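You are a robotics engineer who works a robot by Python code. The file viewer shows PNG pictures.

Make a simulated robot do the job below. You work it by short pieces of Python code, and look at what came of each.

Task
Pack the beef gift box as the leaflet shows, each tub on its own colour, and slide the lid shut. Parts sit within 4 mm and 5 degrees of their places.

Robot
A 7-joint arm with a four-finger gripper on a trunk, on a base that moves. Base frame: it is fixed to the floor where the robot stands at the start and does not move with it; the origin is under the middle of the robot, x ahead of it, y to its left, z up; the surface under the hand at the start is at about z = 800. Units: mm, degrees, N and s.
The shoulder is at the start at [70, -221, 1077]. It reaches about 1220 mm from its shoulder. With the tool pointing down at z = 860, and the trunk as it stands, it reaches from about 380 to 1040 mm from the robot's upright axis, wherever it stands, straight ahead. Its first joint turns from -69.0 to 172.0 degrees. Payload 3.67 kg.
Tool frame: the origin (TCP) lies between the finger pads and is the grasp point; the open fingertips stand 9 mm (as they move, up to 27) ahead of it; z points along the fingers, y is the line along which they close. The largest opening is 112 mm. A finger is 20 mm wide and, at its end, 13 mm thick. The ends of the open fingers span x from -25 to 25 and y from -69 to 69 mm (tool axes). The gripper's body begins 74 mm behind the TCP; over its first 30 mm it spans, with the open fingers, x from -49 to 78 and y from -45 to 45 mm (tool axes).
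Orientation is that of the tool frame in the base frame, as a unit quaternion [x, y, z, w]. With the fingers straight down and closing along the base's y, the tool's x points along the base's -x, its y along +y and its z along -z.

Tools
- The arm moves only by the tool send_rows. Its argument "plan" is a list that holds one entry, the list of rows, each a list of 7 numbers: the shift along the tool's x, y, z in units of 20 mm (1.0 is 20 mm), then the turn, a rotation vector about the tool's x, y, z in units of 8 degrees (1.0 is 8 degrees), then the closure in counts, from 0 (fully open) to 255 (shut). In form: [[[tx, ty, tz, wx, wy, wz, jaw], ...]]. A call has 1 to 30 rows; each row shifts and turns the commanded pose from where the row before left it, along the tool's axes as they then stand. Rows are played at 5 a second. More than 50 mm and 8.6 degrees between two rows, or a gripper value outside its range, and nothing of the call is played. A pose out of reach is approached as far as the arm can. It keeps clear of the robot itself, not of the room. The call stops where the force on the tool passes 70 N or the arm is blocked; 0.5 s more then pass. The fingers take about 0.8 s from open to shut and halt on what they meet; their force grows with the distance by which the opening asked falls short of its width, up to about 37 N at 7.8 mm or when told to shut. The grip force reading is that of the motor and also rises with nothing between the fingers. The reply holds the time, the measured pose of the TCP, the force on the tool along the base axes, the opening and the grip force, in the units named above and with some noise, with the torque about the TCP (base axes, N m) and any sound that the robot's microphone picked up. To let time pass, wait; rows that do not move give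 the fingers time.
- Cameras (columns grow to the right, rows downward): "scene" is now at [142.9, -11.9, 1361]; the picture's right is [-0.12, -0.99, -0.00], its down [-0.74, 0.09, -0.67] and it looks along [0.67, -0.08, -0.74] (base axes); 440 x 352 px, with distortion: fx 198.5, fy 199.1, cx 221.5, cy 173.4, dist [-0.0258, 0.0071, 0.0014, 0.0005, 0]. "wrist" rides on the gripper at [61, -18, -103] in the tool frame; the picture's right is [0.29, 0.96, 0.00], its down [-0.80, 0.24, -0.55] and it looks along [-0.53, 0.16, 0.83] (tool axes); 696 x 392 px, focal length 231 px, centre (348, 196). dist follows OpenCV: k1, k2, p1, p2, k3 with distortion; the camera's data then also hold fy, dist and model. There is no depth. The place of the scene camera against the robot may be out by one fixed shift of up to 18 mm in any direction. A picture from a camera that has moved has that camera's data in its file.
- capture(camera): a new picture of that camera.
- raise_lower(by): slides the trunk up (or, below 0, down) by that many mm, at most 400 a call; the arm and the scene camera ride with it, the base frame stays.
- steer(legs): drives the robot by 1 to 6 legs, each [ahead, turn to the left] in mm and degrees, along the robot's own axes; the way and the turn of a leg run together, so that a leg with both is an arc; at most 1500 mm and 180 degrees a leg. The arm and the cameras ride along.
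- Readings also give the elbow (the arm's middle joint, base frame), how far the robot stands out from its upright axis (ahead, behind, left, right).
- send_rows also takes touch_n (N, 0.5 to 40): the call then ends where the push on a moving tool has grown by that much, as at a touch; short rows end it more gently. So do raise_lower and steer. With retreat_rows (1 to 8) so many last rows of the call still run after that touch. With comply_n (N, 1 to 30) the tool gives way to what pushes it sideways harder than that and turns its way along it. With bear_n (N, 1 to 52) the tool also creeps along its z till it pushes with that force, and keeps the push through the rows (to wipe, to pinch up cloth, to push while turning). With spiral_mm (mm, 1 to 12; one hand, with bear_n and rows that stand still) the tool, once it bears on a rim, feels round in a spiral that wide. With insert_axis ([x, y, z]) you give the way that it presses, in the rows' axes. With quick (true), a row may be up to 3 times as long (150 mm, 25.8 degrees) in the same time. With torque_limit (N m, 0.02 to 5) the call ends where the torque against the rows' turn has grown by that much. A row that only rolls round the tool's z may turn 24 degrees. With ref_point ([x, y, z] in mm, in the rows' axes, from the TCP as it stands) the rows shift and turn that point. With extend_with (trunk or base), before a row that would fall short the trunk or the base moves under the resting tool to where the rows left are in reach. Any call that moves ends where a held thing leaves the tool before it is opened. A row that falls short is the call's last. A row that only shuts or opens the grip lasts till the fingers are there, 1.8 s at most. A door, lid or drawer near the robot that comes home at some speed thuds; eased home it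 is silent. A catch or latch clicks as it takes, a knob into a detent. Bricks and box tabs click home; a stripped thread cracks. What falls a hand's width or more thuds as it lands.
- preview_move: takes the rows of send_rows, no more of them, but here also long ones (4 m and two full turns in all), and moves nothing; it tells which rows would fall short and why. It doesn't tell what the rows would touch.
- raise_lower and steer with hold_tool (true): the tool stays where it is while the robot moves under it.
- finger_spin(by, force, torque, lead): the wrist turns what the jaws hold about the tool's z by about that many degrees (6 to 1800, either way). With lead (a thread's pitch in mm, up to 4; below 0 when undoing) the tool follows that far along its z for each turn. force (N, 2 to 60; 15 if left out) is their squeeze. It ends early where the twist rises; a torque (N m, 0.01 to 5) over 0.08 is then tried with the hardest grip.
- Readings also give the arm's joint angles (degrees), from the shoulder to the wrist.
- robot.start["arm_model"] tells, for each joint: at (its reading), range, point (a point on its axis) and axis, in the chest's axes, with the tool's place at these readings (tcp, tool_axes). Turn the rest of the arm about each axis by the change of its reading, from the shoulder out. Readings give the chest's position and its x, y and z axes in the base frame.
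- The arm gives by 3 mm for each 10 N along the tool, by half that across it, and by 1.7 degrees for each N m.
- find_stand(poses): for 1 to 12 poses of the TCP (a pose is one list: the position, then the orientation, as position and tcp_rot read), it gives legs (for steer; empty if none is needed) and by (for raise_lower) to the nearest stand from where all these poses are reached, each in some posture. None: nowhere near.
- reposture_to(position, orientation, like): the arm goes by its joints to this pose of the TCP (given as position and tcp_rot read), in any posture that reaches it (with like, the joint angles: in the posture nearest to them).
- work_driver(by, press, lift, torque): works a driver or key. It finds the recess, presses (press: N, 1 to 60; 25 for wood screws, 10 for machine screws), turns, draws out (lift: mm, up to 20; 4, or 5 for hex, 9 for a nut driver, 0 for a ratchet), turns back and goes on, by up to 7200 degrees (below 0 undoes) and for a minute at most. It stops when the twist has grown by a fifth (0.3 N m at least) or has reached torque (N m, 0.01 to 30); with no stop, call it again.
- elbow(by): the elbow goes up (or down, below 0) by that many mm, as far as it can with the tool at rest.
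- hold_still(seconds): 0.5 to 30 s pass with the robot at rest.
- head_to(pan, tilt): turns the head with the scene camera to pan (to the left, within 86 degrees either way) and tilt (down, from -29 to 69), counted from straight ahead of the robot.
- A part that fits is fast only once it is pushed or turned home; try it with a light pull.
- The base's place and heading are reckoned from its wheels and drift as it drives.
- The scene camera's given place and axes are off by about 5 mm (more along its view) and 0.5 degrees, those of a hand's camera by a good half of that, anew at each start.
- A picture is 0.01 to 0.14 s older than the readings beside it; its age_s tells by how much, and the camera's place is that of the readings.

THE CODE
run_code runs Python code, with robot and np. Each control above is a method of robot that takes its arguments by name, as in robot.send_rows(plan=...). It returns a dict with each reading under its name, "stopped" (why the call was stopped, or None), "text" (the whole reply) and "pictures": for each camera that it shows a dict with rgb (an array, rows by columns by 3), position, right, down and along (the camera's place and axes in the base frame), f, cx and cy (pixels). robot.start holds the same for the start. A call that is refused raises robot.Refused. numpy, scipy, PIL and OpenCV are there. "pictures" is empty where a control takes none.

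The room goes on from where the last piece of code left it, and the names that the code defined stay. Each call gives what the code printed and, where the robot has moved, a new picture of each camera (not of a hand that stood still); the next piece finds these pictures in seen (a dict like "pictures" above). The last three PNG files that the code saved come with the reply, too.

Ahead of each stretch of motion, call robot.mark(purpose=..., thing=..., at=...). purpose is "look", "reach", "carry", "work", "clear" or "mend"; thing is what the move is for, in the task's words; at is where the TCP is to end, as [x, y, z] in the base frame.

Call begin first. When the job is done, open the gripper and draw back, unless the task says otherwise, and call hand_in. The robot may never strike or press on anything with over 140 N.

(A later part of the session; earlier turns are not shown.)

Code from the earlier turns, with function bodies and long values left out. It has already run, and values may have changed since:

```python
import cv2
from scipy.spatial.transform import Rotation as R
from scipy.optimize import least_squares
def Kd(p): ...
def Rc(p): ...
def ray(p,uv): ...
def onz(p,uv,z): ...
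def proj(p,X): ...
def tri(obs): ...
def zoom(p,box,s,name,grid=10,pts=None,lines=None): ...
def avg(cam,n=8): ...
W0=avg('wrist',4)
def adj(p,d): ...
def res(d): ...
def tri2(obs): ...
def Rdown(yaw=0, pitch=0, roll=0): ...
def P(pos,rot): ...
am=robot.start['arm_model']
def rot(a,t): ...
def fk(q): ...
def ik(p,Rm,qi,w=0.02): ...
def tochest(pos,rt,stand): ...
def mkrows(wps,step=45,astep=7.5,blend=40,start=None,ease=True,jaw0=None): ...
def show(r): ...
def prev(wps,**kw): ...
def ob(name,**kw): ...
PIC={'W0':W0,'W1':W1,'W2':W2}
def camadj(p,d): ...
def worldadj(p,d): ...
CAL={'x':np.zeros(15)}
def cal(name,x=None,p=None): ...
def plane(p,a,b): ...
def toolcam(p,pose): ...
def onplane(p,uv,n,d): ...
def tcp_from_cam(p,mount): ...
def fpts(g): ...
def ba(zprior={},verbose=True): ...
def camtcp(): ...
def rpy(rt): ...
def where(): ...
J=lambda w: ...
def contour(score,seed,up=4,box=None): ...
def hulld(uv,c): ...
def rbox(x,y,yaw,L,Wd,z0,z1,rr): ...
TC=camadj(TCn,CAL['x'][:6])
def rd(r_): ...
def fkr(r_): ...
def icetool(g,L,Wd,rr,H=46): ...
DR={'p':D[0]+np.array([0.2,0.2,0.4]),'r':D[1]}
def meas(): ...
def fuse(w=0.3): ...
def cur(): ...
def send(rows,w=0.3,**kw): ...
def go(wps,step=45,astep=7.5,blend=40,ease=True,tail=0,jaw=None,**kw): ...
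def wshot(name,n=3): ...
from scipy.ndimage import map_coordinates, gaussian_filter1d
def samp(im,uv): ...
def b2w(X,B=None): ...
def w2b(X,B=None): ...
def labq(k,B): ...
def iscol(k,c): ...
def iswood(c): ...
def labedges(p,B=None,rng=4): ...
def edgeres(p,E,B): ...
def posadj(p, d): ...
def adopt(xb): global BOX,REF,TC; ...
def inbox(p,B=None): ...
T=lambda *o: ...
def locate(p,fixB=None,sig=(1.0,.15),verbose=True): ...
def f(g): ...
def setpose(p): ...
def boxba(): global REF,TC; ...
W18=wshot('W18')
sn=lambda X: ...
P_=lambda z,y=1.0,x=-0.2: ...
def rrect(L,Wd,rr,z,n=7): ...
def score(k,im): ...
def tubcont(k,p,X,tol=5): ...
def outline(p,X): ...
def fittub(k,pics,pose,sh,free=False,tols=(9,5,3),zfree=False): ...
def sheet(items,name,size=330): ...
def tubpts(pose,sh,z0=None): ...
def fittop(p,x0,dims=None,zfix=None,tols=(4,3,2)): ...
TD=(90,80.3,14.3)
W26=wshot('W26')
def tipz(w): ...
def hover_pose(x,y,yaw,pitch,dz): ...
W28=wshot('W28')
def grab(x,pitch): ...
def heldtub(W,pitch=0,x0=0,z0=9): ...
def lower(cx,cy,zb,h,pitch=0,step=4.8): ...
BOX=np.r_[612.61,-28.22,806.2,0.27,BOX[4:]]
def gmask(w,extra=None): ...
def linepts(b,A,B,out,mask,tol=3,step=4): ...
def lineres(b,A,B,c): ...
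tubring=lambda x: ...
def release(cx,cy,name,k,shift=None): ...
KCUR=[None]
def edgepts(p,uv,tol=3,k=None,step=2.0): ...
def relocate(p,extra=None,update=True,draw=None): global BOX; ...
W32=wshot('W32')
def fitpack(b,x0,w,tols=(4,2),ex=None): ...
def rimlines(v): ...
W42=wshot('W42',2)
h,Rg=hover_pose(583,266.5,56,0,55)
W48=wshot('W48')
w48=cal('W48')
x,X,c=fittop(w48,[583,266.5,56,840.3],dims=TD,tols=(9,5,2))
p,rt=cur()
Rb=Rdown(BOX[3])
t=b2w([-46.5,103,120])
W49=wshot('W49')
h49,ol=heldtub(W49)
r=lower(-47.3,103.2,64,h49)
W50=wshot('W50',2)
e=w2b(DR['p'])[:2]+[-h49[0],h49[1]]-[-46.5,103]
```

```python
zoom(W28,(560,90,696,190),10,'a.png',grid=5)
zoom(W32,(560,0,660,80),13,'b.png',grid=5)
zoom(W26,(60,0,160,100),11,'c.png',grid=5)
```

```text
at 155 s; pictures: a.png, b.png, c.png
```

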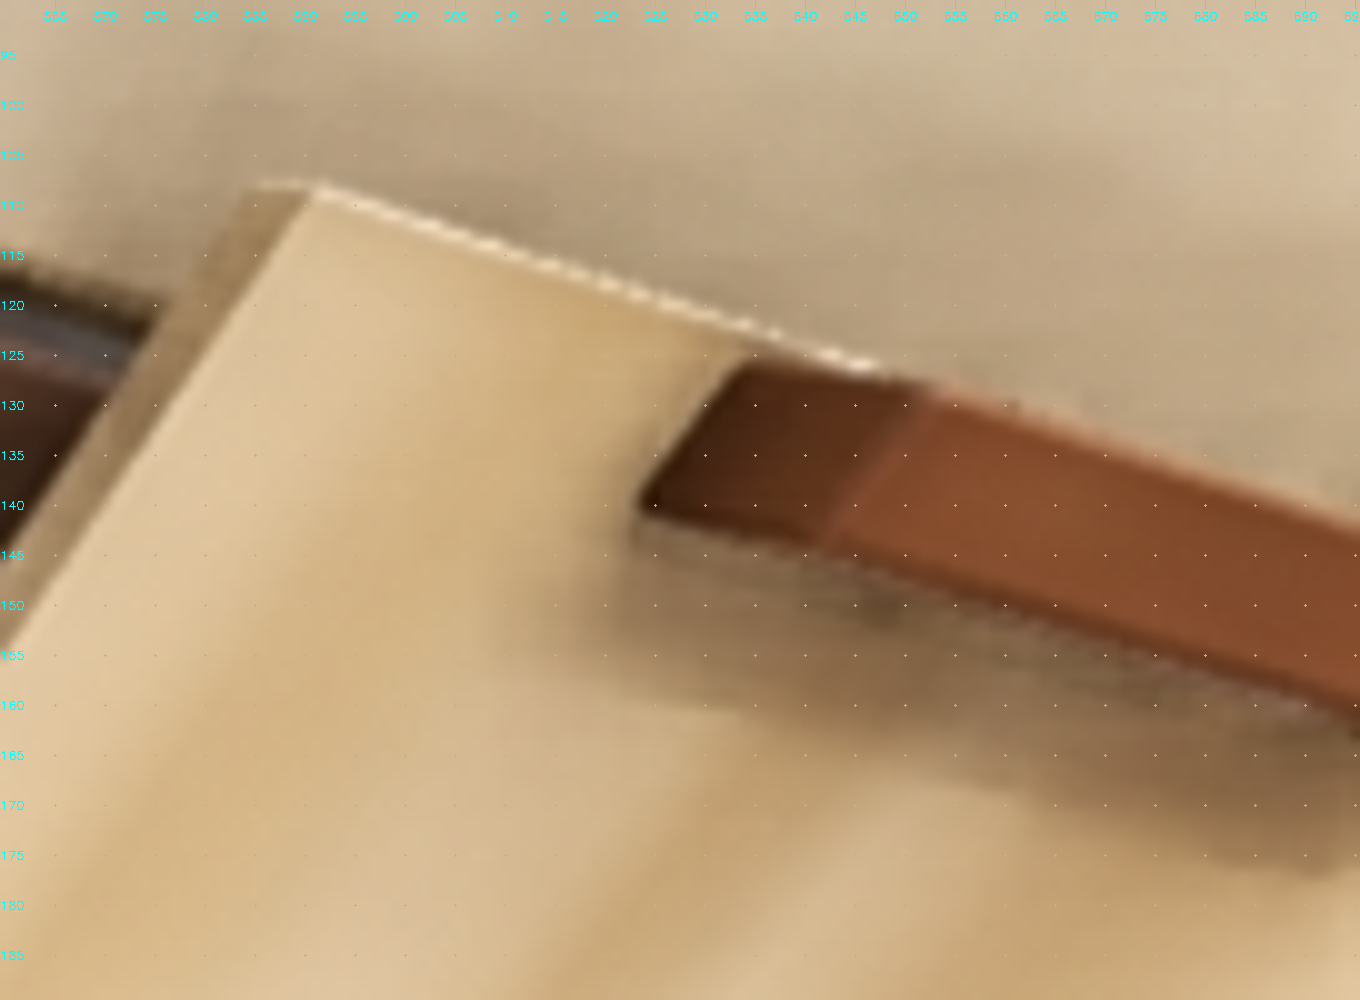

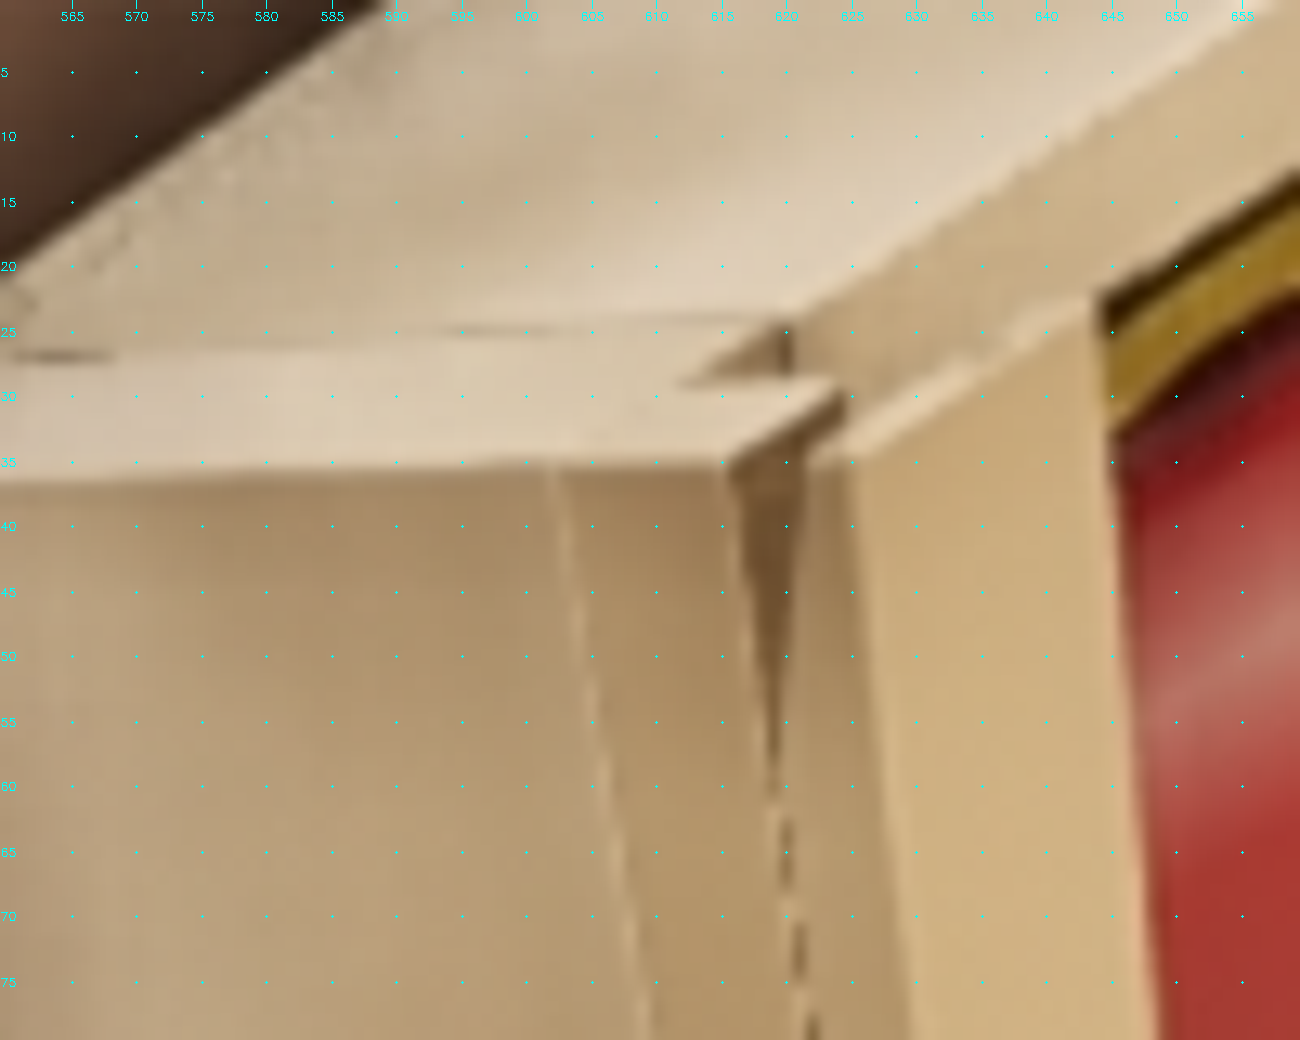

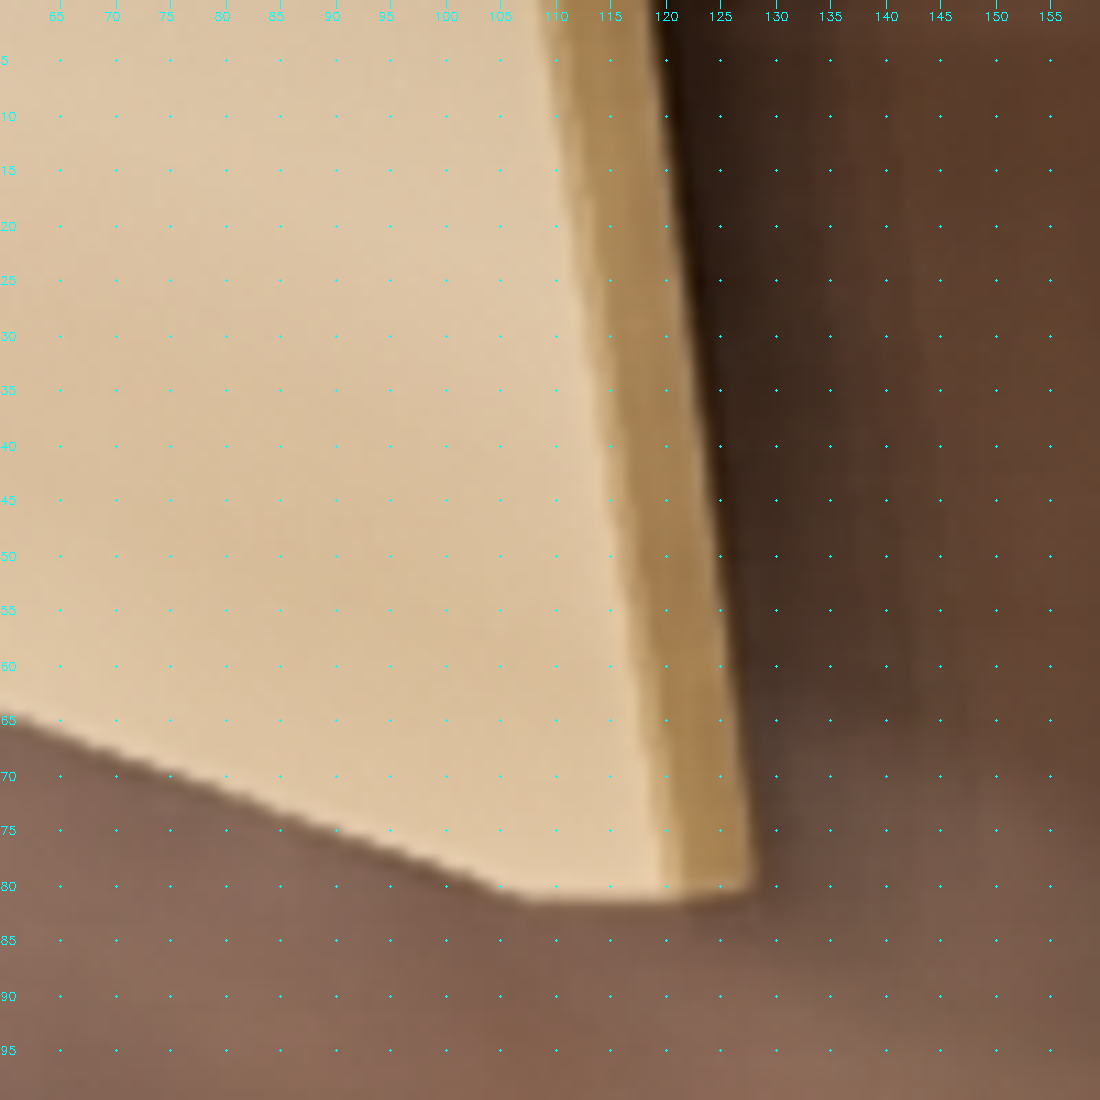

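```python
w0=cal('W0');w28=cal('W28');w26=cal('W26');w25=cal('W25');w1=REF['W1'];w16=REF['W16'];s0=cal('S0');w18=cal('W18');w9=cal('W9')
print('handle far top R');T((w28,(652.5,128)),(w0,(266.3,110.5)))
print('handle far top L');T((w28,(641,144.5)),(w0,(274.5,112.3)))
print('lid FR');T((w28,(591,108.3)),(w0,(262.3,133.5)))
print('lid FL chamfer start');T((w26,(107.5,81.3)),(w16,(100.5,107.5)),(w1,(343,54)))
print('lid FL top');T((w26,(121,81.3)),(w16,(111,107.5)),(w1,(347.5,56.3)))
print('lid NL');T((w0,(507.3,103.8)),(w18,(521,250.3)),(w9,(545,256)))
zoom(W0,(255,20,305,145),9,'a.png',grid=5)
zoom(W18,(430,200,560,270),10,'b.png',grid=5)
zoom(W42,(100,130,170,210),12,'c.png',grid=5)
```

```text
handle far top R
[589.3, -618.2, 837.9] [[1.9, -1.6], [0.9, 0.3]]
handle far top L
[588.5, -605.5, 837.7] [[2.3, -2.0], [1.2, 0.4]]
lid FR
[633.4, -624.2, 823.8] [[1.9, -2.0], [1.1, 0.3]]
lid FL chamfer start
[657.9, -281.2, 822.4] [[-0.8, -0.1], [0.9, 0.5], [0.1, -0.3]]
lid FL top
[656.1, -274.5, 820.8] [[-0.3, -0.2], [0.4, 0.4], [0.0, -0.1]]
lid NL
[474.9, -259.8, 820.9] [[1.7, 0.9], [-1.4, -0.9], [1.8, -1.2]]
at 155 s; pictures: a.png, b.png, c.png
```

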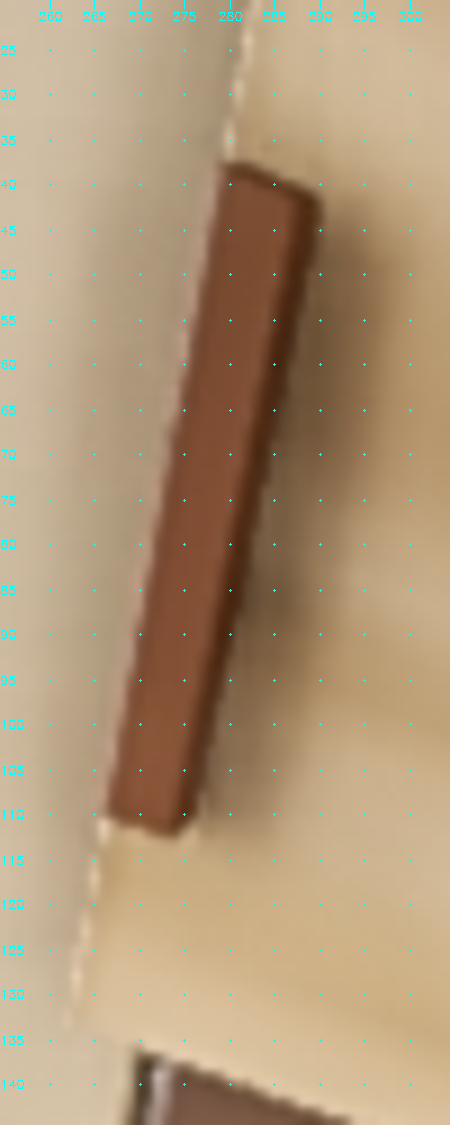

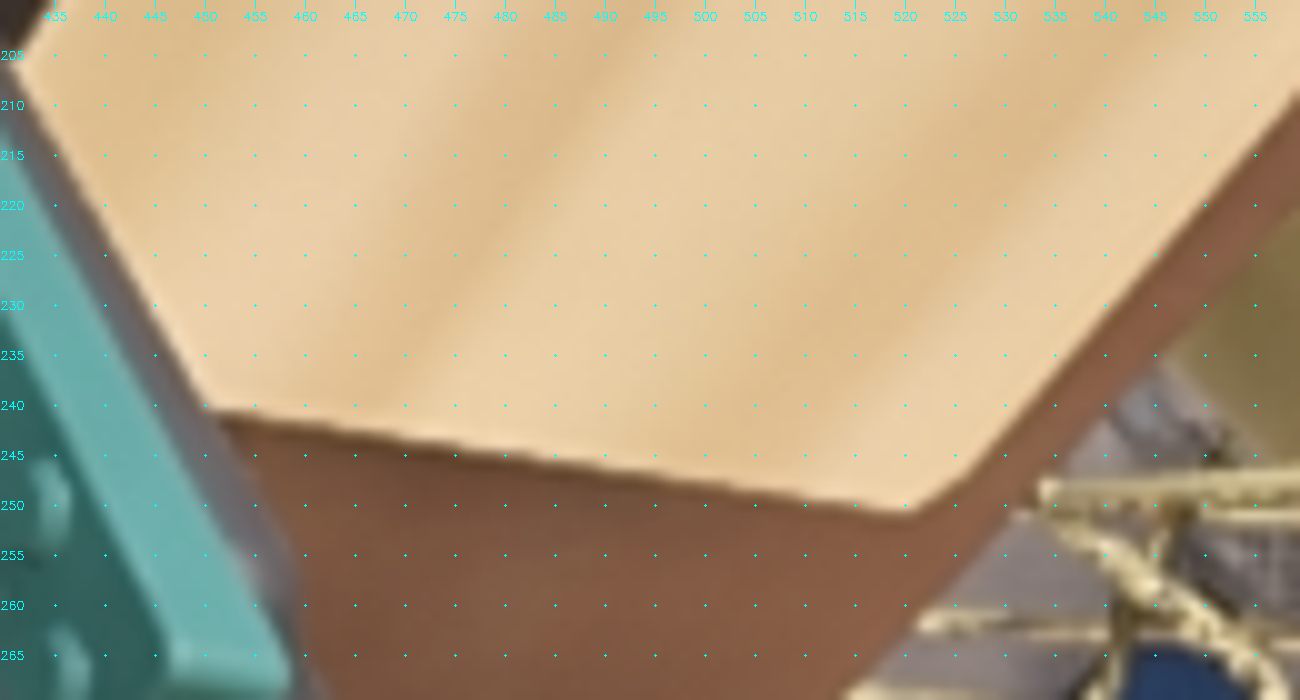

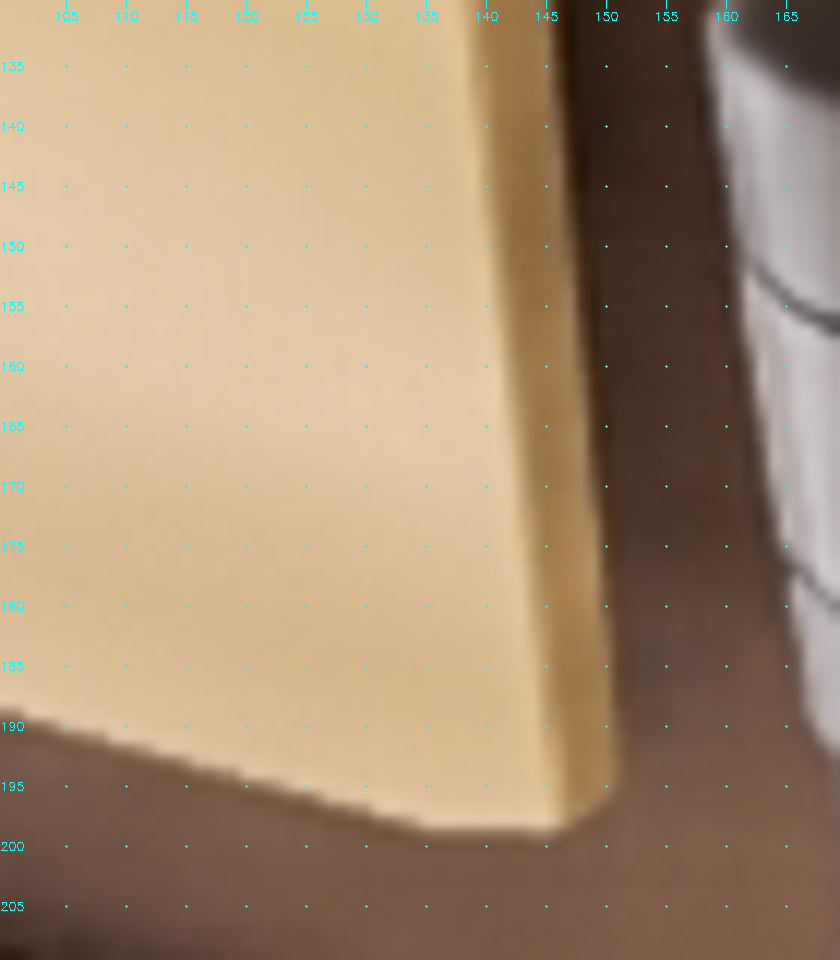

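```python
KCUR[0]=None
p,rt=cur();Rl=Rdown(-4.3);h=np.array([539,-608,925.])
wps=[(p+[0,-5,62],rt),((548,-440,945),Rdown(-3),J(42)),(h,Rl)]
rows=mkrows(wps+[((539,-608,849),Rl),((539,-608,890),Rl),((615,-545,885),Rdown(.3)),((613,-181,885),Rdown(.3))],step=120,astep=8,ease=False,blend=0)
print(len(rows),robot.preview_move(plan=[rows])['text'])
robot.mark(purpose="reach",thing="lid",at=[539,-608,849])
r=go(wps,step=45,blend=[25,100],w=1.0)
W52=wshot('W52',4);S52=avg('scene',8)
zoom(W52,(0,0,696,392),2,'a.png',grid=0)
zoom(S52,(200,120,350,230),8,'b.png',grid=0)
```

```text
12 every row is in reach
t 159.1 pos [ 537.1 -608.4  926.1] rpy [ 0.11  0.   -4.13] F [-0.3, 0.2, -0.4] T [0.0, 0.0, 0.02] w 42.3 ff 0.1 q [159.6, 23.1, -73.9, 117.3, 22.7, -37.3, -64.8] stop None
    ["joints allow a turn about the tool's z of: [270.0, -120.0]"]
  est [ 537.1 -608.9  927.1] [ 0.07 -0.11 -4.1 ]  meas-dead [-1.9 -0.9  2.1] [ 0.06 -0.12  0.2 ]
at 159 s; pictures: scene, wrist, a.png, b.png
```

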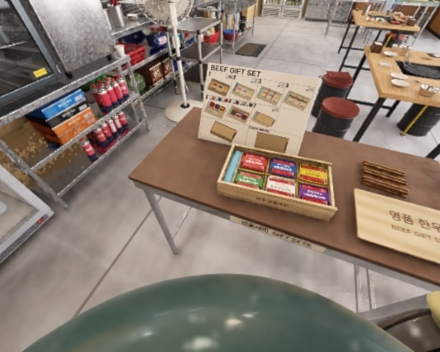

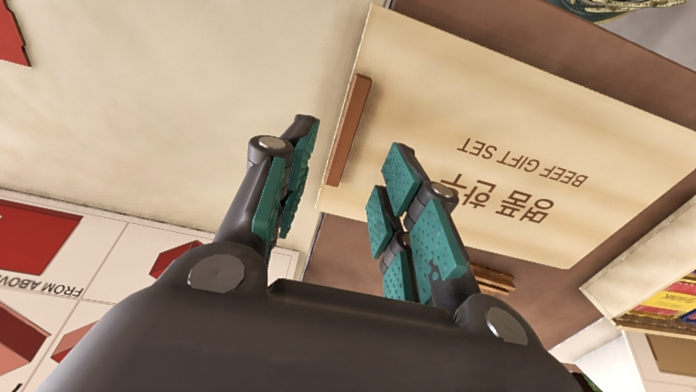

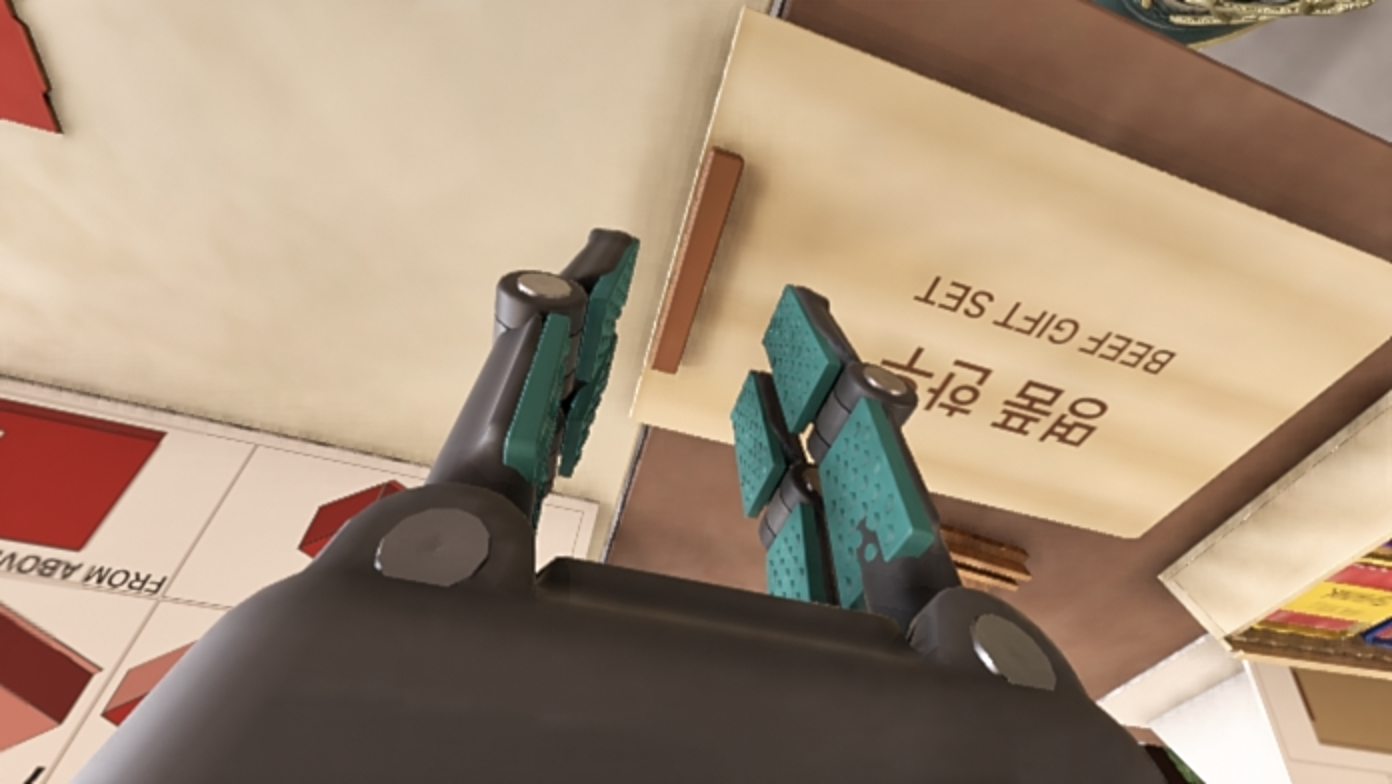

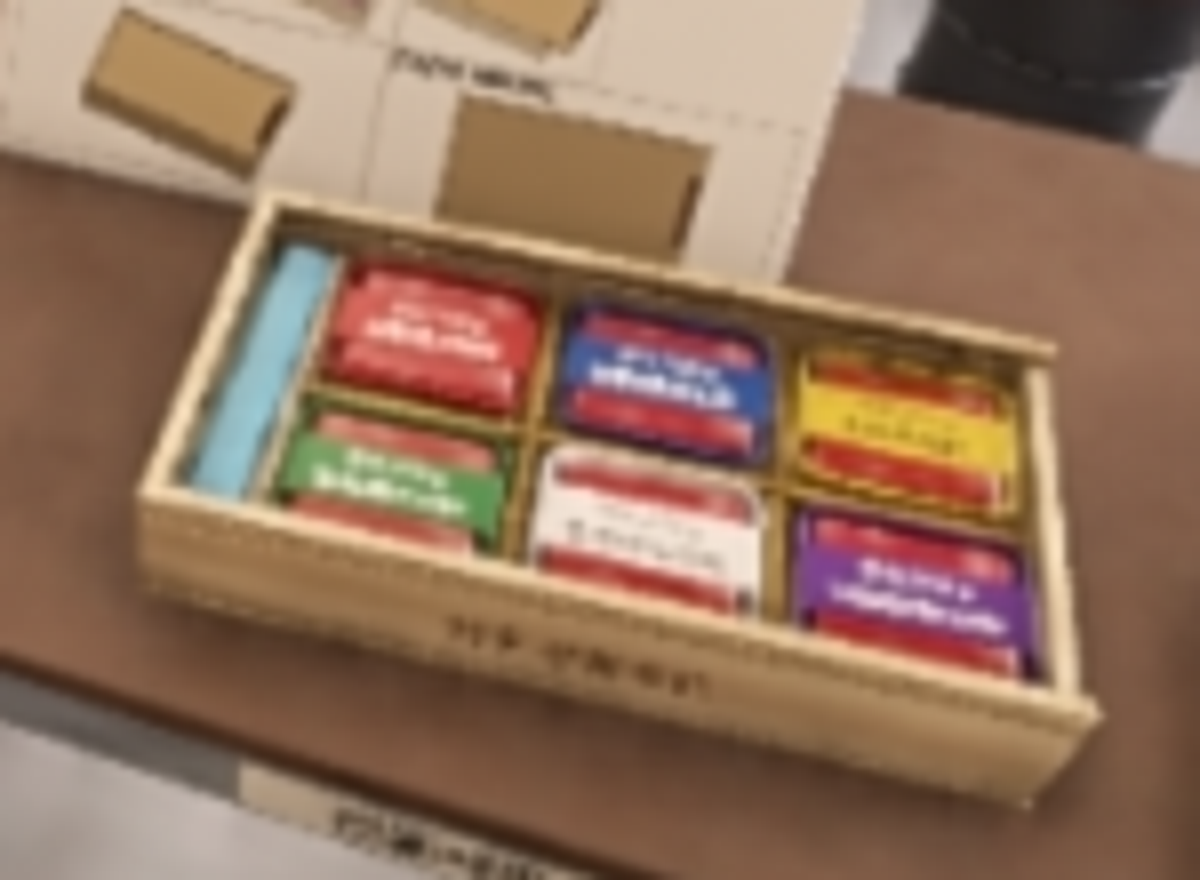

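```python
def lidlines(Wd,L,t):
    h=Wd/2
    top=[((-h,8,0),(-h,L-14,0),(-1,0,0)),((h,8,0),(h,L-14,0),(1,0,0)),((-h+8,L,0),(h-8,L,0),(0,1,0))]
    bot=[((h,8,-t),(h,L-14,-t),(1,0,0)),((-h+8,L,-t),(h-8,L,-t),(0,1,0))]
    return top,bot
def inframe(p,pos,Rm):
    q=dict(p);q['position']=Rm.inv().apply(p['position']-pos);q['right'],q['down'],q['along']=(Rm.inv().as_matrix()@Rc(p)).T;return q
def botpts(b,A,B,out,mask,tol):
    # bottom edge seen from outside: bright side face against dark table
    if (b['position']-np.array(A))@out<10: return np.zeros((0,2))
    bb=dict(b);A=np.array(A,float)
    X=A+(np.array(B)-A)*np.linspace(0,1,120)[:,None];X=X[(X-b['position'])@b['along']>30]
    if len(X)<3: return np.zeros((0,2))
    uv=proj(b,X);t=uv[-1]-uv[0];t/=np.linalg.norm(t);n=np.array([t[1],-t[0]])
    if n@(proj(b,X[0]+out)[0]-uv[0])<0:n=-n
    d=np.arange(-tol-2,tol+2.01,.25);o=[]
    for c in uv:
        if not(tol+3<c[0]<692-tol and tol+3<c[1]<388-tol) or mask[int(c[1]),int(c[0])]: continue
        pr=np.mean([samp(b['rgb'],c+d[:,None]*n+k*t) for k in(-1,0,1)],0).mean(1)
        g=-gaussian_filter1d(pr,2,order=1);pk=[i for i in range(9,len(d)-9) if g[i]>=g[i-1] and g[i]>g[i+1] and g[i]>4]
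        if not pk: continue
        i=pk[-1];w=g[i-3:i+4].clip(0)**2;o.append(c+n*(d[i-3:i+4]@w/w.sum()))
    return np.array(o).reshape(-1,2)
LV=[('W52',42),('W9',31),('W14',20),('W18',24),('W19',15),('W26',90),('W41',90),('W42',90),('W45',90),('W28',107)]
def lidcams(x): return [inframe(camadj(posadj(PIC[n],x[7+6*i:13+6*i]),CAL['x'][:6]),x[:3],R.from_euler('z',x[3],degrees=True)) for i,(n,w) in enumerate(LV)]
x=np.r_[538.5,-617,821.5,-4.3,189,352,6,np.zeros(6*len(LV))]
for tol in(6,3):
    cams=lidcams(x);top,bot=lidlines(*x[4:7])
    PT=[[linepts(b,*L,gmask(w),tol=tol) for L in top]+[botpts(b,*L,gmask(w),tol) for L in bot] for b,(n,w) in zip(cams,LV)]
    endpts=np.array([(372.3,4.5),(316,208)])
    def f(x):
        cams=lidcams(x);top,bot=lidlines(*x[4:7])
        r=[lineres(b,L[0],L[1],c)/1.0 for b,cs in zip(cams,PT) for L,c in zip(top+bot,cs)]
        r.append(np.repeat(lineres(cams[0],(-90,0,0),(90,0,0),endpts),8)/.6)
        r+=[x[7:].reshape(-1,6)[:,:3].ravel()/.8,x[7:].reshape(-1,6)[:,3:].ravel()/.15]
        return np.concatenate(r)
    npr=6*len(LV)
    def rho(z):
        o=np.array([np.log1p(z),1/(1+z),-1/(1+z)**2]);o[:,-npr:]=[z[-npr:],np.ones(npr),np.zeros(npr)];return o
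    o=least_squares(f,x,loss=rho,max_nfev=20);x=o.x
print(x[:7].round(2),np.sqrt(np.diag(np.linalg.inv(o.jac.T@o.jac)))[:7].round(2),np.median(np.abs(o.fun)))
for (n,w),cs,d in zip(LV,PT,x[7:].reshape(-1,6)): print(n,[len(c) for c in cs],d.round(2))
LID=x.copy();cams=lidcams(x);top,bot=lidlines(*x[4:7])
zoom(W52,(300,0,400,220),5,'a.png',grid=5,lines=[proj(cams[0],[L[0],L[1]]) for L in top]+[proj(cams[0],[(-94,0,0),(94,0,0)])])
l28=cams[-1];print('handle W28 base',onz(l28,[(633.8,125),(623,140.5)],0).round(1).tolist(),'top on x=50',onplane(l28,[(652.5,128),(641,144.5)],(1,0,0),50).round(1).tolist(),'corner',onz(l28,[(591,108.3)],0).round(1))
```

```text
[ 539.93 -616.36  822.28   -4.17  187.74  350.95    5.34] [0.5  0.7  0.52 0.07 0.58 0.91 0.73] 0.042581219160526707
W52 [107, 40, 102, 0, 0] [-0.68  0.29 -0.21  0.02  0.09  0.01]
W9 [62, 0, 41, 48, 0] [-0.13 -0.03  0.22  0.02  0.05  0.06]
W14 [30, 0, 71, 64, 0] [-0.48 -0.48 -0.06  0.    0.01  0.13]
W18 [71, 0, 17, 35, 0] [-0.71 -0.39 -0.17 -0.22  0.01 -0.13]
W19 [32, 0, 15, 33, 0] [ 0.54 -0.16 -0.09 -0.02  0.02 -0.  ]
W26 [0, 16, 0, 0, 24] [ 0.41  0.06  0.12 -0.01  0.    0.06]
W41 [0, 38, 0, 0, 52] [ 0.42  0.23  0.17 -0.02 -0.01  0.12]
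W42 [0, 29, 0, 0, 45] [ 0.56  0.38  0.26 -0.03 -0.03  0.09]
W45 [0, 14, 0, 0, 72] [0.2  0.11 0.03 0.   0.05 0.1 ]
W28 [64, 0, 0, 29, 0] [-0.12  0.01 -0.27  0.09 -0.12  0.05]
handle W28 base [[47.8, 2.5, 0.0], [47.0, 15.7, 0.0]] top on x=50 [[50.0, 3.1, 14.7], [50.0, 16.3, 15.7]] corner [[93.6  0.6  0. ]]
at 159 s; pictures: a.png
```

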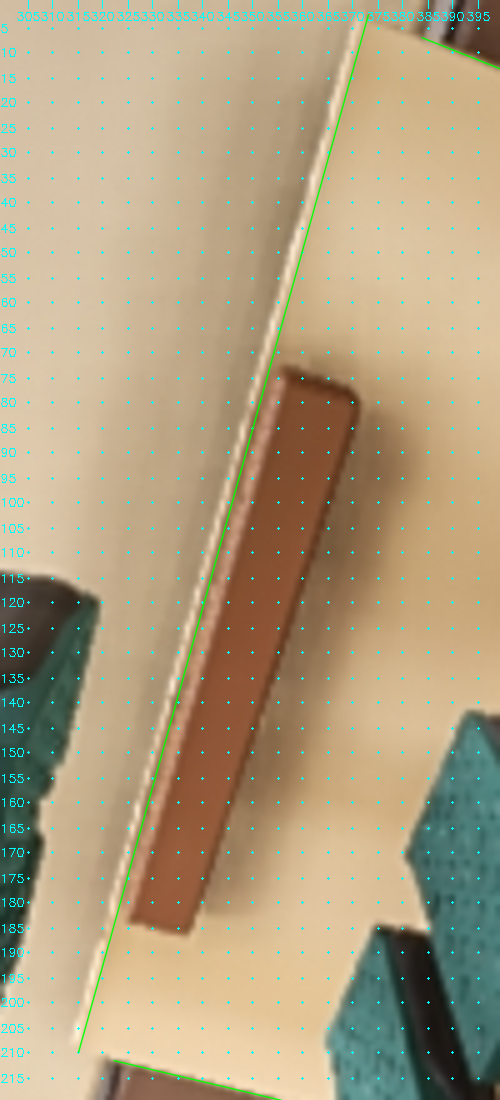

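```python
DR['p']=DR['p']+LID[7:10];DR['r']=R.from_rotvec(np.radians(LID[10:13]))*DR['r']
Hl=R.from_euler('z',LID[3],degrees=True)
print('handle top',onz(cams[0],[(356,74),(371.3,78.5),(325,183.5),(337.5,186.7)],15).round(1).tolist())
g=LID[:3]+Hl.apply([-0.6,8.7,0]);g[2]=850.5;Rl=Rdown(LID[3])
r=go([(g+[0,0,30],Rl,J(30)),(g,Rl,J(26))],step=20)
W53=wshot('W53',4)
zoom(W53,(0,0,696,392),2,'a.png',grid=0)
zoom(W53,(290,40,420,290),4.5,'b.png',grid=10)
```

```text
handle top [[-49.9, 1.4, 15.0], [-50.4, 13.3, 15.0], [48.3, 1.6, 15.0], [48.3, 14.1, 15.0]]
t 161.0 pos [ 542.2 -608.7  850.1] rpy [ 0.    0.   -4.36] F [0.7, -1.6, 1.7] T [-0.03, -0.02, 0.0] w 25.1 ff 0.0 q [156.6, 29.7, -70.2, 117.6, 26.0, -29.7, -66.7] stop None
    ["joints allow a turn about the tool's z of: [270.0, -130.0]"]
Traceback (most recent call last):
  File "code28", line 7, in fuse
    p,rt=meas();e=p-DR['p'];er=np.degrees((rt*DR['r'].inv()).as_rotvec())
         ~~~~^^
  File "code28", line 4, in meas
    r_=ST['r'];L=[camtcp(),rd(r_),fkr(r_)]
                                  ~~~^^^^
  File "code26", line 5, in fkr
    a,b,_,_=fk(np.array(r_['joint angles']));Cx=R.from_matrix(np.array(r_['chest axes']).T)
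            ~~^^^^^^^^^^^^^^^^^^^^^^^^^^^^^^
  File "code7", line 9, in fk
    pts.append(M@PT[i]+t);axs.append(M@AX[i])
               ~^~~~~~
ValueError: setting an array element with a sequence. The requested array has an inhomogeneous shape after 1 dimensions. The detected shape was (5,) + inhomogeneous part.
at 161 s; pictures: scene, wrist
```

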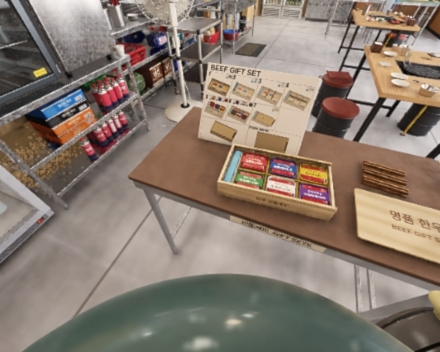

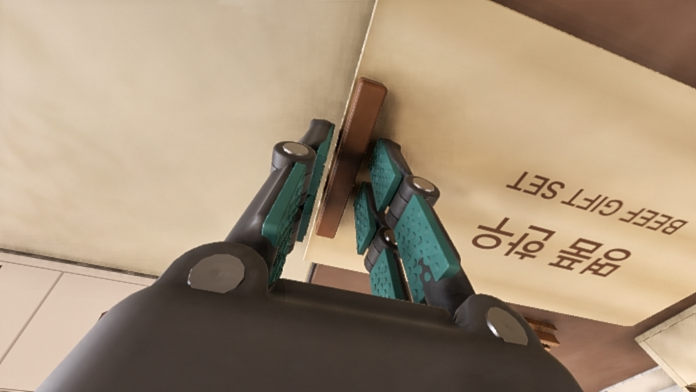

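```python
PT=np.array(am['point']);fuse(0.4)
W53=wshot('W53',4)
LW,LL,LT=187.8,351.2,5.6
def toolpic(W):
    t=dict(TC);t['rgb']=W['rgb'];return t
RTL=Rdown(0).inv()   # lid frame -> tool frame when square
def lidR(x): return RTL*R.from_euler('xyz',x[3:6],degrees=True)
# text texture of the lid as extra landmark, taken from W52
l52=cams[0]
gx,gy=np.meshgrid(np.arange(-50,45,.8),np.arange(85,270,.8));G=np.c_[gx.ravel(),gy.ravel(),np.zeros(gx.size)]
def hp(im):
    g=im.mean(2).astype(np.float32);return cv2.GaussianBlur(g,(0,0),.9)/cv2.GaussianBlur(g,(0,0),6)-1
uv=proj(l52,G);m=gmask(42);ok=(uv[:,0]<690)&(uv[:,1]>3)&~m[uv[:,1].astype(int).clip(0,391),uv[:,0].astype(int).clip(0,695)]
H52=hp(W52['rgb']);gy_,gx_=np.gradient(H52);gm=np.hypot(gx_,gy_)
sm=lambda im,uv:map_coordinates(im,[uv[:,1],uv[:,0]],order=1,mode='nearest')
ok&=sm(gm,uv)>.03;GT=G[ok][::3];VT=sm(H52,proj(l52,GT));print(len(GT))
def fitlid(W,x0,w,usetext=True,tols=(6,3,2)):
    t=toolpic(W);x=np.array(x0,float);top,_=lidlines(LW,LL,LT);m=gmask(w);Hh=hp(W['rgb'])
    for k,tol in enumerate(tols):
        b=inframe(t,x[:3],lidR(x));Ps=[linepts(b,*L,m,tol=tol) for L in top]
        uv=proj(b,GT);ok=(uv[:,0]<688)&(uv[:,1]>5)&(uv[:,1]<386)&~m[uv[:,1].astype(int).clip(0,391),uv[:,0].astype(int).clip(0,695)]
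        Hs=cv2.GaussianBlur(Hh,(0,0),1.5) if k==0 else Hh
        def f(x):
            b=inframe(t,x[:3],lidR(x));r=[lineres(b,L[0],L[1],c)/.6 for L,c in zip(top,Ps)]
            if usetext: r.append((sm(Hs,proj(b,GT[ok]))-VT[ok])/.12)
            r.append((x-x0)/np.array([3,3,3,3,3,2.]));return np.concatenate(r)
        o=least_squares(f,x,loss='soft_l1',diff_step=None,x_scale=[1,1,1,.3,.3,.3]);x=o.x
    b=inframe(t,x[:3],lidR(x))
    print('lid in tool',x.round(2),'sd',np.sqrt(np.diag(np.linalg.inv(o.jac.T@o.jac))).round(2),[len(c) for c in Ps],ok.sum(),'mad',np.median(np.abs(o.fun)).round(2))
    return x,b
def lidol(b):
    h=LW/2;return [proj(b,[(-h,0,0),(-h,LL-10,0),(-h+3,LL,0),(h-3,LL,0),(h,LL-10,0),(h,0,0),(-h,0,0)]),proj(b,[(-50,1.5,15),(50,1.5,15),(50,15.5,15),(-50,15.5,15),(-50,1.5,15)])]
pp_,rt=cur();x0=np.r_[rt.inv().apply(LID[:3]-pp_),0,0,0];print(x0)
xl,bl=fitlid(W53,x0,25)
zoom(W53,(280,0,696,340),3.2,'a.png',grid=0,lines=lidol(bl))
```

```text
est [ 540.7 -608.   850.2] [-0.05  0.01 -4.26]  meas-dead [ 1.8 -0.8 -0.7] [-0.13  0.04 -0.23]
2589
[ 0.14081151 -8.40457779 27.93434705  0.          0.          0.        ]
lid in tool [ 1.06 -8.42 27.49  0.24 -0.03  0.15] sd [0.01 0.04 0.04 0.01 0.01 0.01] [41, 40, 36] 2587 mad 0.3
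at 161 s; pictures: a.png
```

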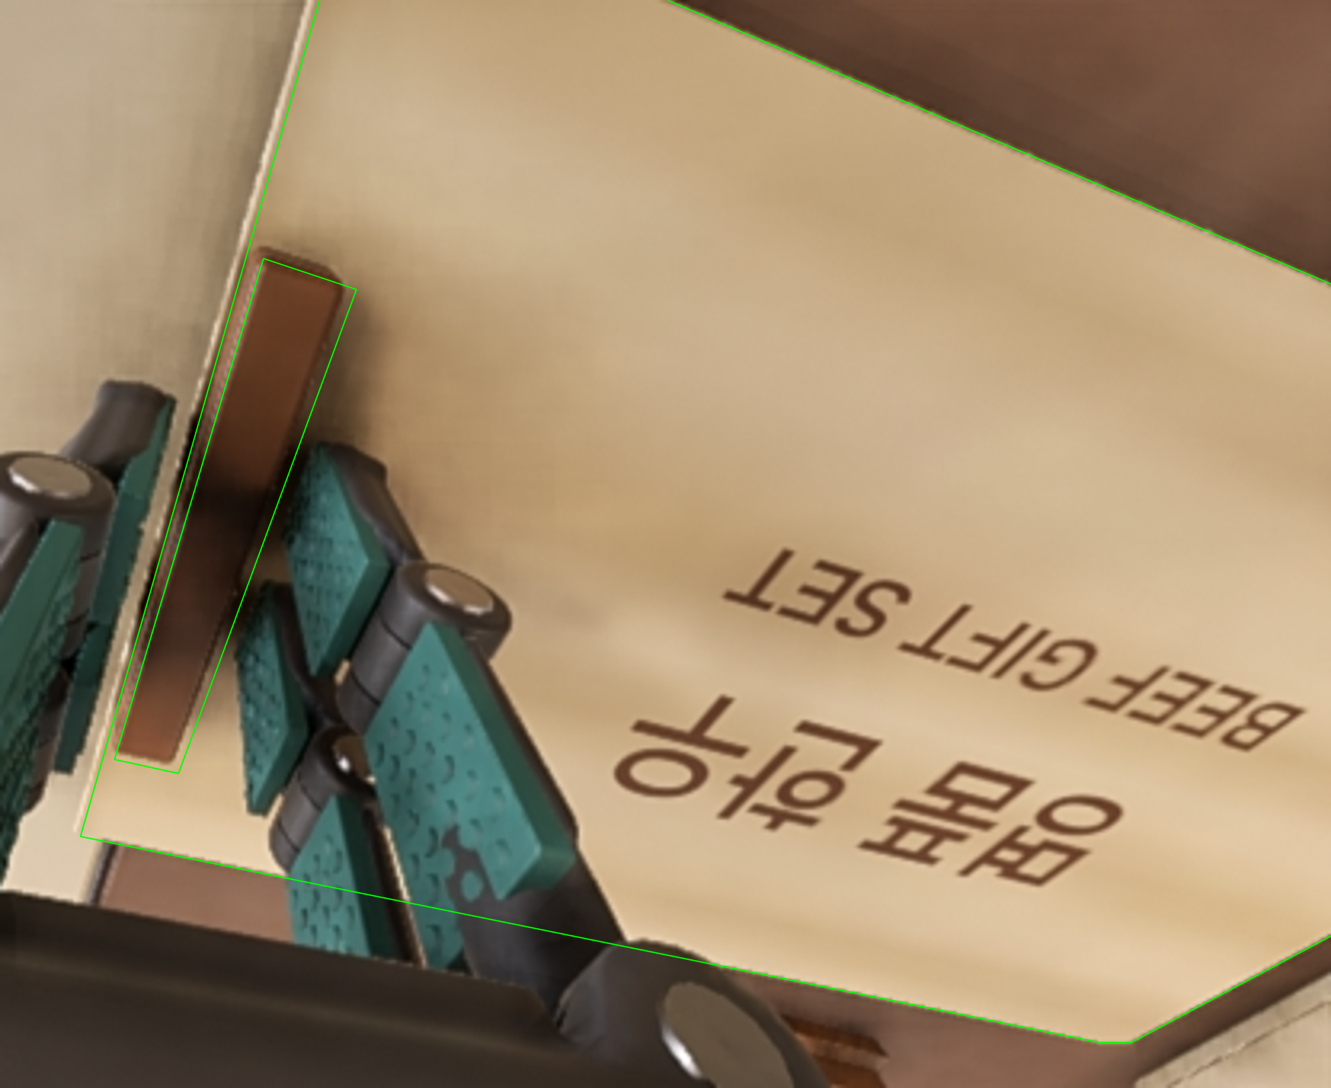

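```python
r=send([[0,-.6/20,0,0,0,0,J(18)],[0]*6+[255],[0]*6+[255]])
W54=wshot('W54',3);xl1,bl=fitlid(W54,xl,r['width'])
p,rt=cur();robot.mark(purpose="carry",thing="lid",at=[615,-545,887])
r=go([(p+[0,0,30],rt)],step=9,tail=2)
W55=wshot('W55',4);S55=avg('scene',6)
zoom(W55,(0,0,696,392),2,'a.png',grid=0,lines=lidol(bl))
zoom(S55,(300,140,440,280),7,'b.png',grid=0)
```

```text
t 163.0 pos [ 541.7 -608.4  850.1] rpy [ 0.    0.   -4.47] F [-0.1, -0.3, 0.0] T [-0.01, 0.0, -0.03] w 13.9 ff 36.7 q [156.7, 29.7, -70.3, 117.7, 26.1, -29.7, -66.7] stop None
    ['mean force: [0.19, 0.06, 0.01]', "joints allow a turn about the tool's z of: [270.0, -130.0]"]
  est [ 540.7 -608.5  850.1] [-0.06  0.01 -4.34]  meas-dead [ 0.3  0.2 -0.2] [-0.04  0.   -0.27]
lid in tool [ 1.18 -7.73 27.54  0.18  0.04 -0.01] sd [0.01 0.04 0.04 0.01 0.01 0.  ] [41, 34, 37] 2587 mad 0.29
t 164.7 pos [ 541.8 -607.6  878.4] rpy [ 0.01 -0.23 -4.47] F [-0.3, -0.3, -1.7] T [-0.22, 0.01, -0.01] w 13.9 ff 37.1 q [157.8, 26.9, -71.7, 117.7, 25.2, -32.6, -66.1] stop None
    ['mean force: [0.49, 0.08, -1.23]', "joints allow a turn about the tool's z of: [270.0, -130.0]"]
  est [ 540.9 -608.4  880. ] [-0.06 -0.08 -4.38]  meas-dead [ 0.6  0.4 -0.6] [-0.03 -0.29 -0.12]
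at 165 s; pictures: scene, wrist, a.png, b.png
```

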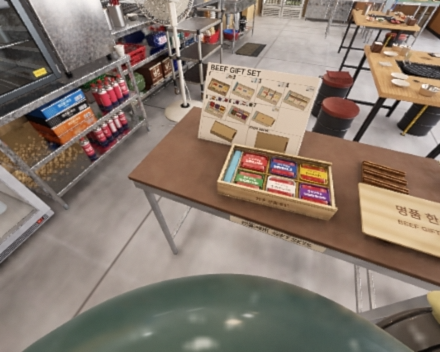

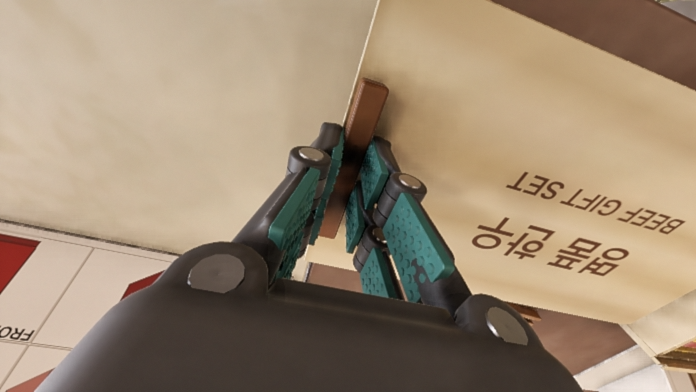

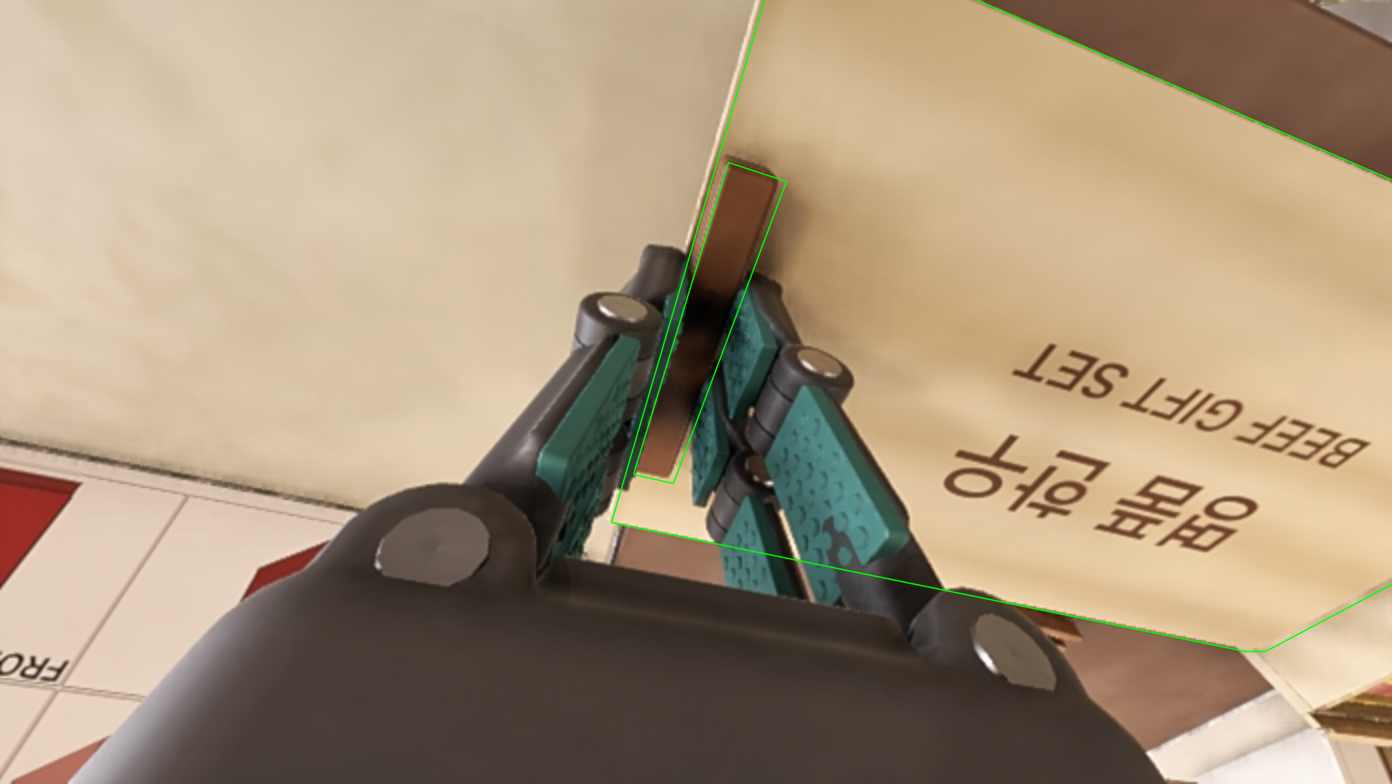

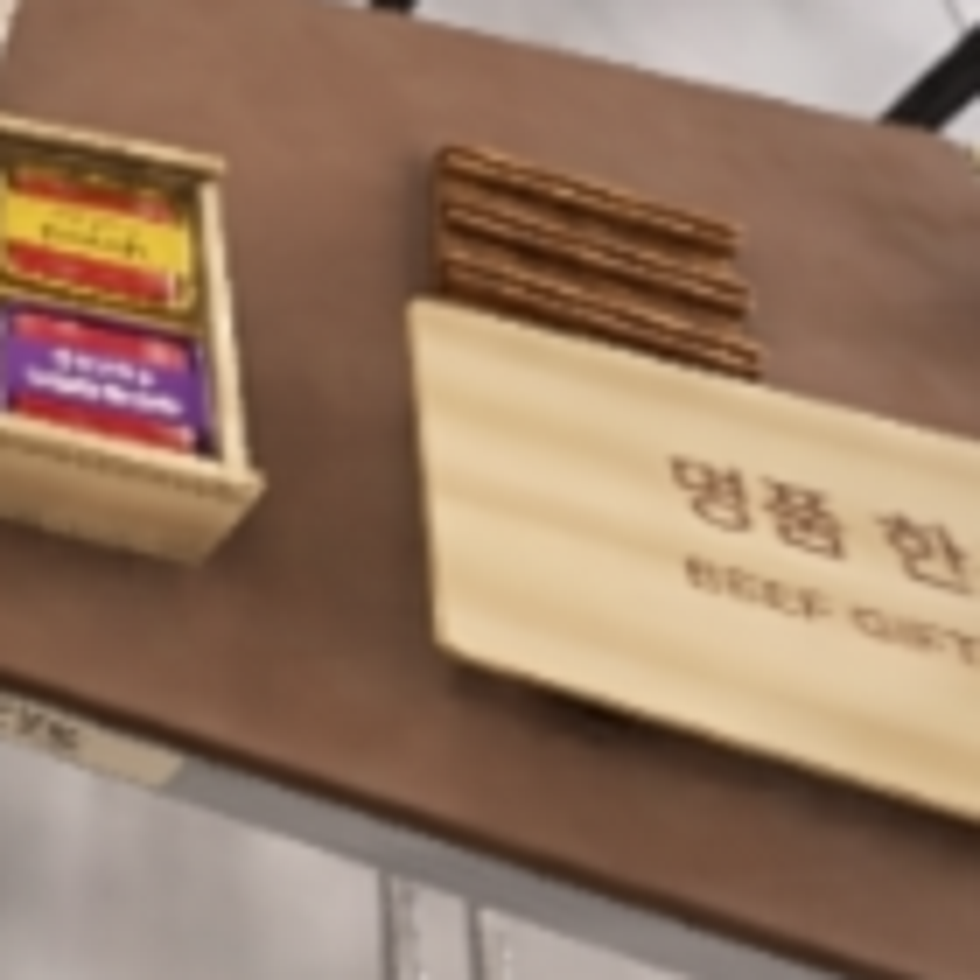

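```python
print(BOX, LW,LL,LT, xl1)
print(cur())
```

```text
[612.49234872 -28.02521356 806.2          0.19853061  92.87873752 102.9434943   35.7280674   63.62725651] 187.8 351.2 5.6 [ 1.17977539 -7.73274616 27.53966236  0.17507396  0.04104196 -0.0119603 ]
(array([ 540.92210661, -608.36174992,  879.9647912 ]), Rotation.from_matrix(array([[-0.99708479,  0.0762913 ,  0.00125064],
                            [ 0.07628977,  0.99708493, -0.00122803],
                            [-0.00134068, -0.00112904, -0.99999846]])))
at 165 s; pictures: none, as the robot has not moved
```

```python
W=cal('W55')
xl2,b=fitlid(W,xl1,14)
zoom(W,(0,0,696,392),2,'a.png',grid=0,lines=lidol(b))
S=avg('scene',6); Sc=cal('S1',p=S)
zoom(S,(0,0,440,352),3,'b.png',grid=0)
print(RTL.as_matrix())
```

```text
lid in tool [ 1.23 -7.63 27.96  0.02  0.04 -0.07] sd [0.01 0.04 0.04 0.01 0.01 0.  ] [41, 33, 3] 2589 mad 0.28
[[-1.  0.  0.]
 [ 0.  1.  0.]
 [ 0.  0. -1.]]
at 165 s; pictures: a.png, b.png
```

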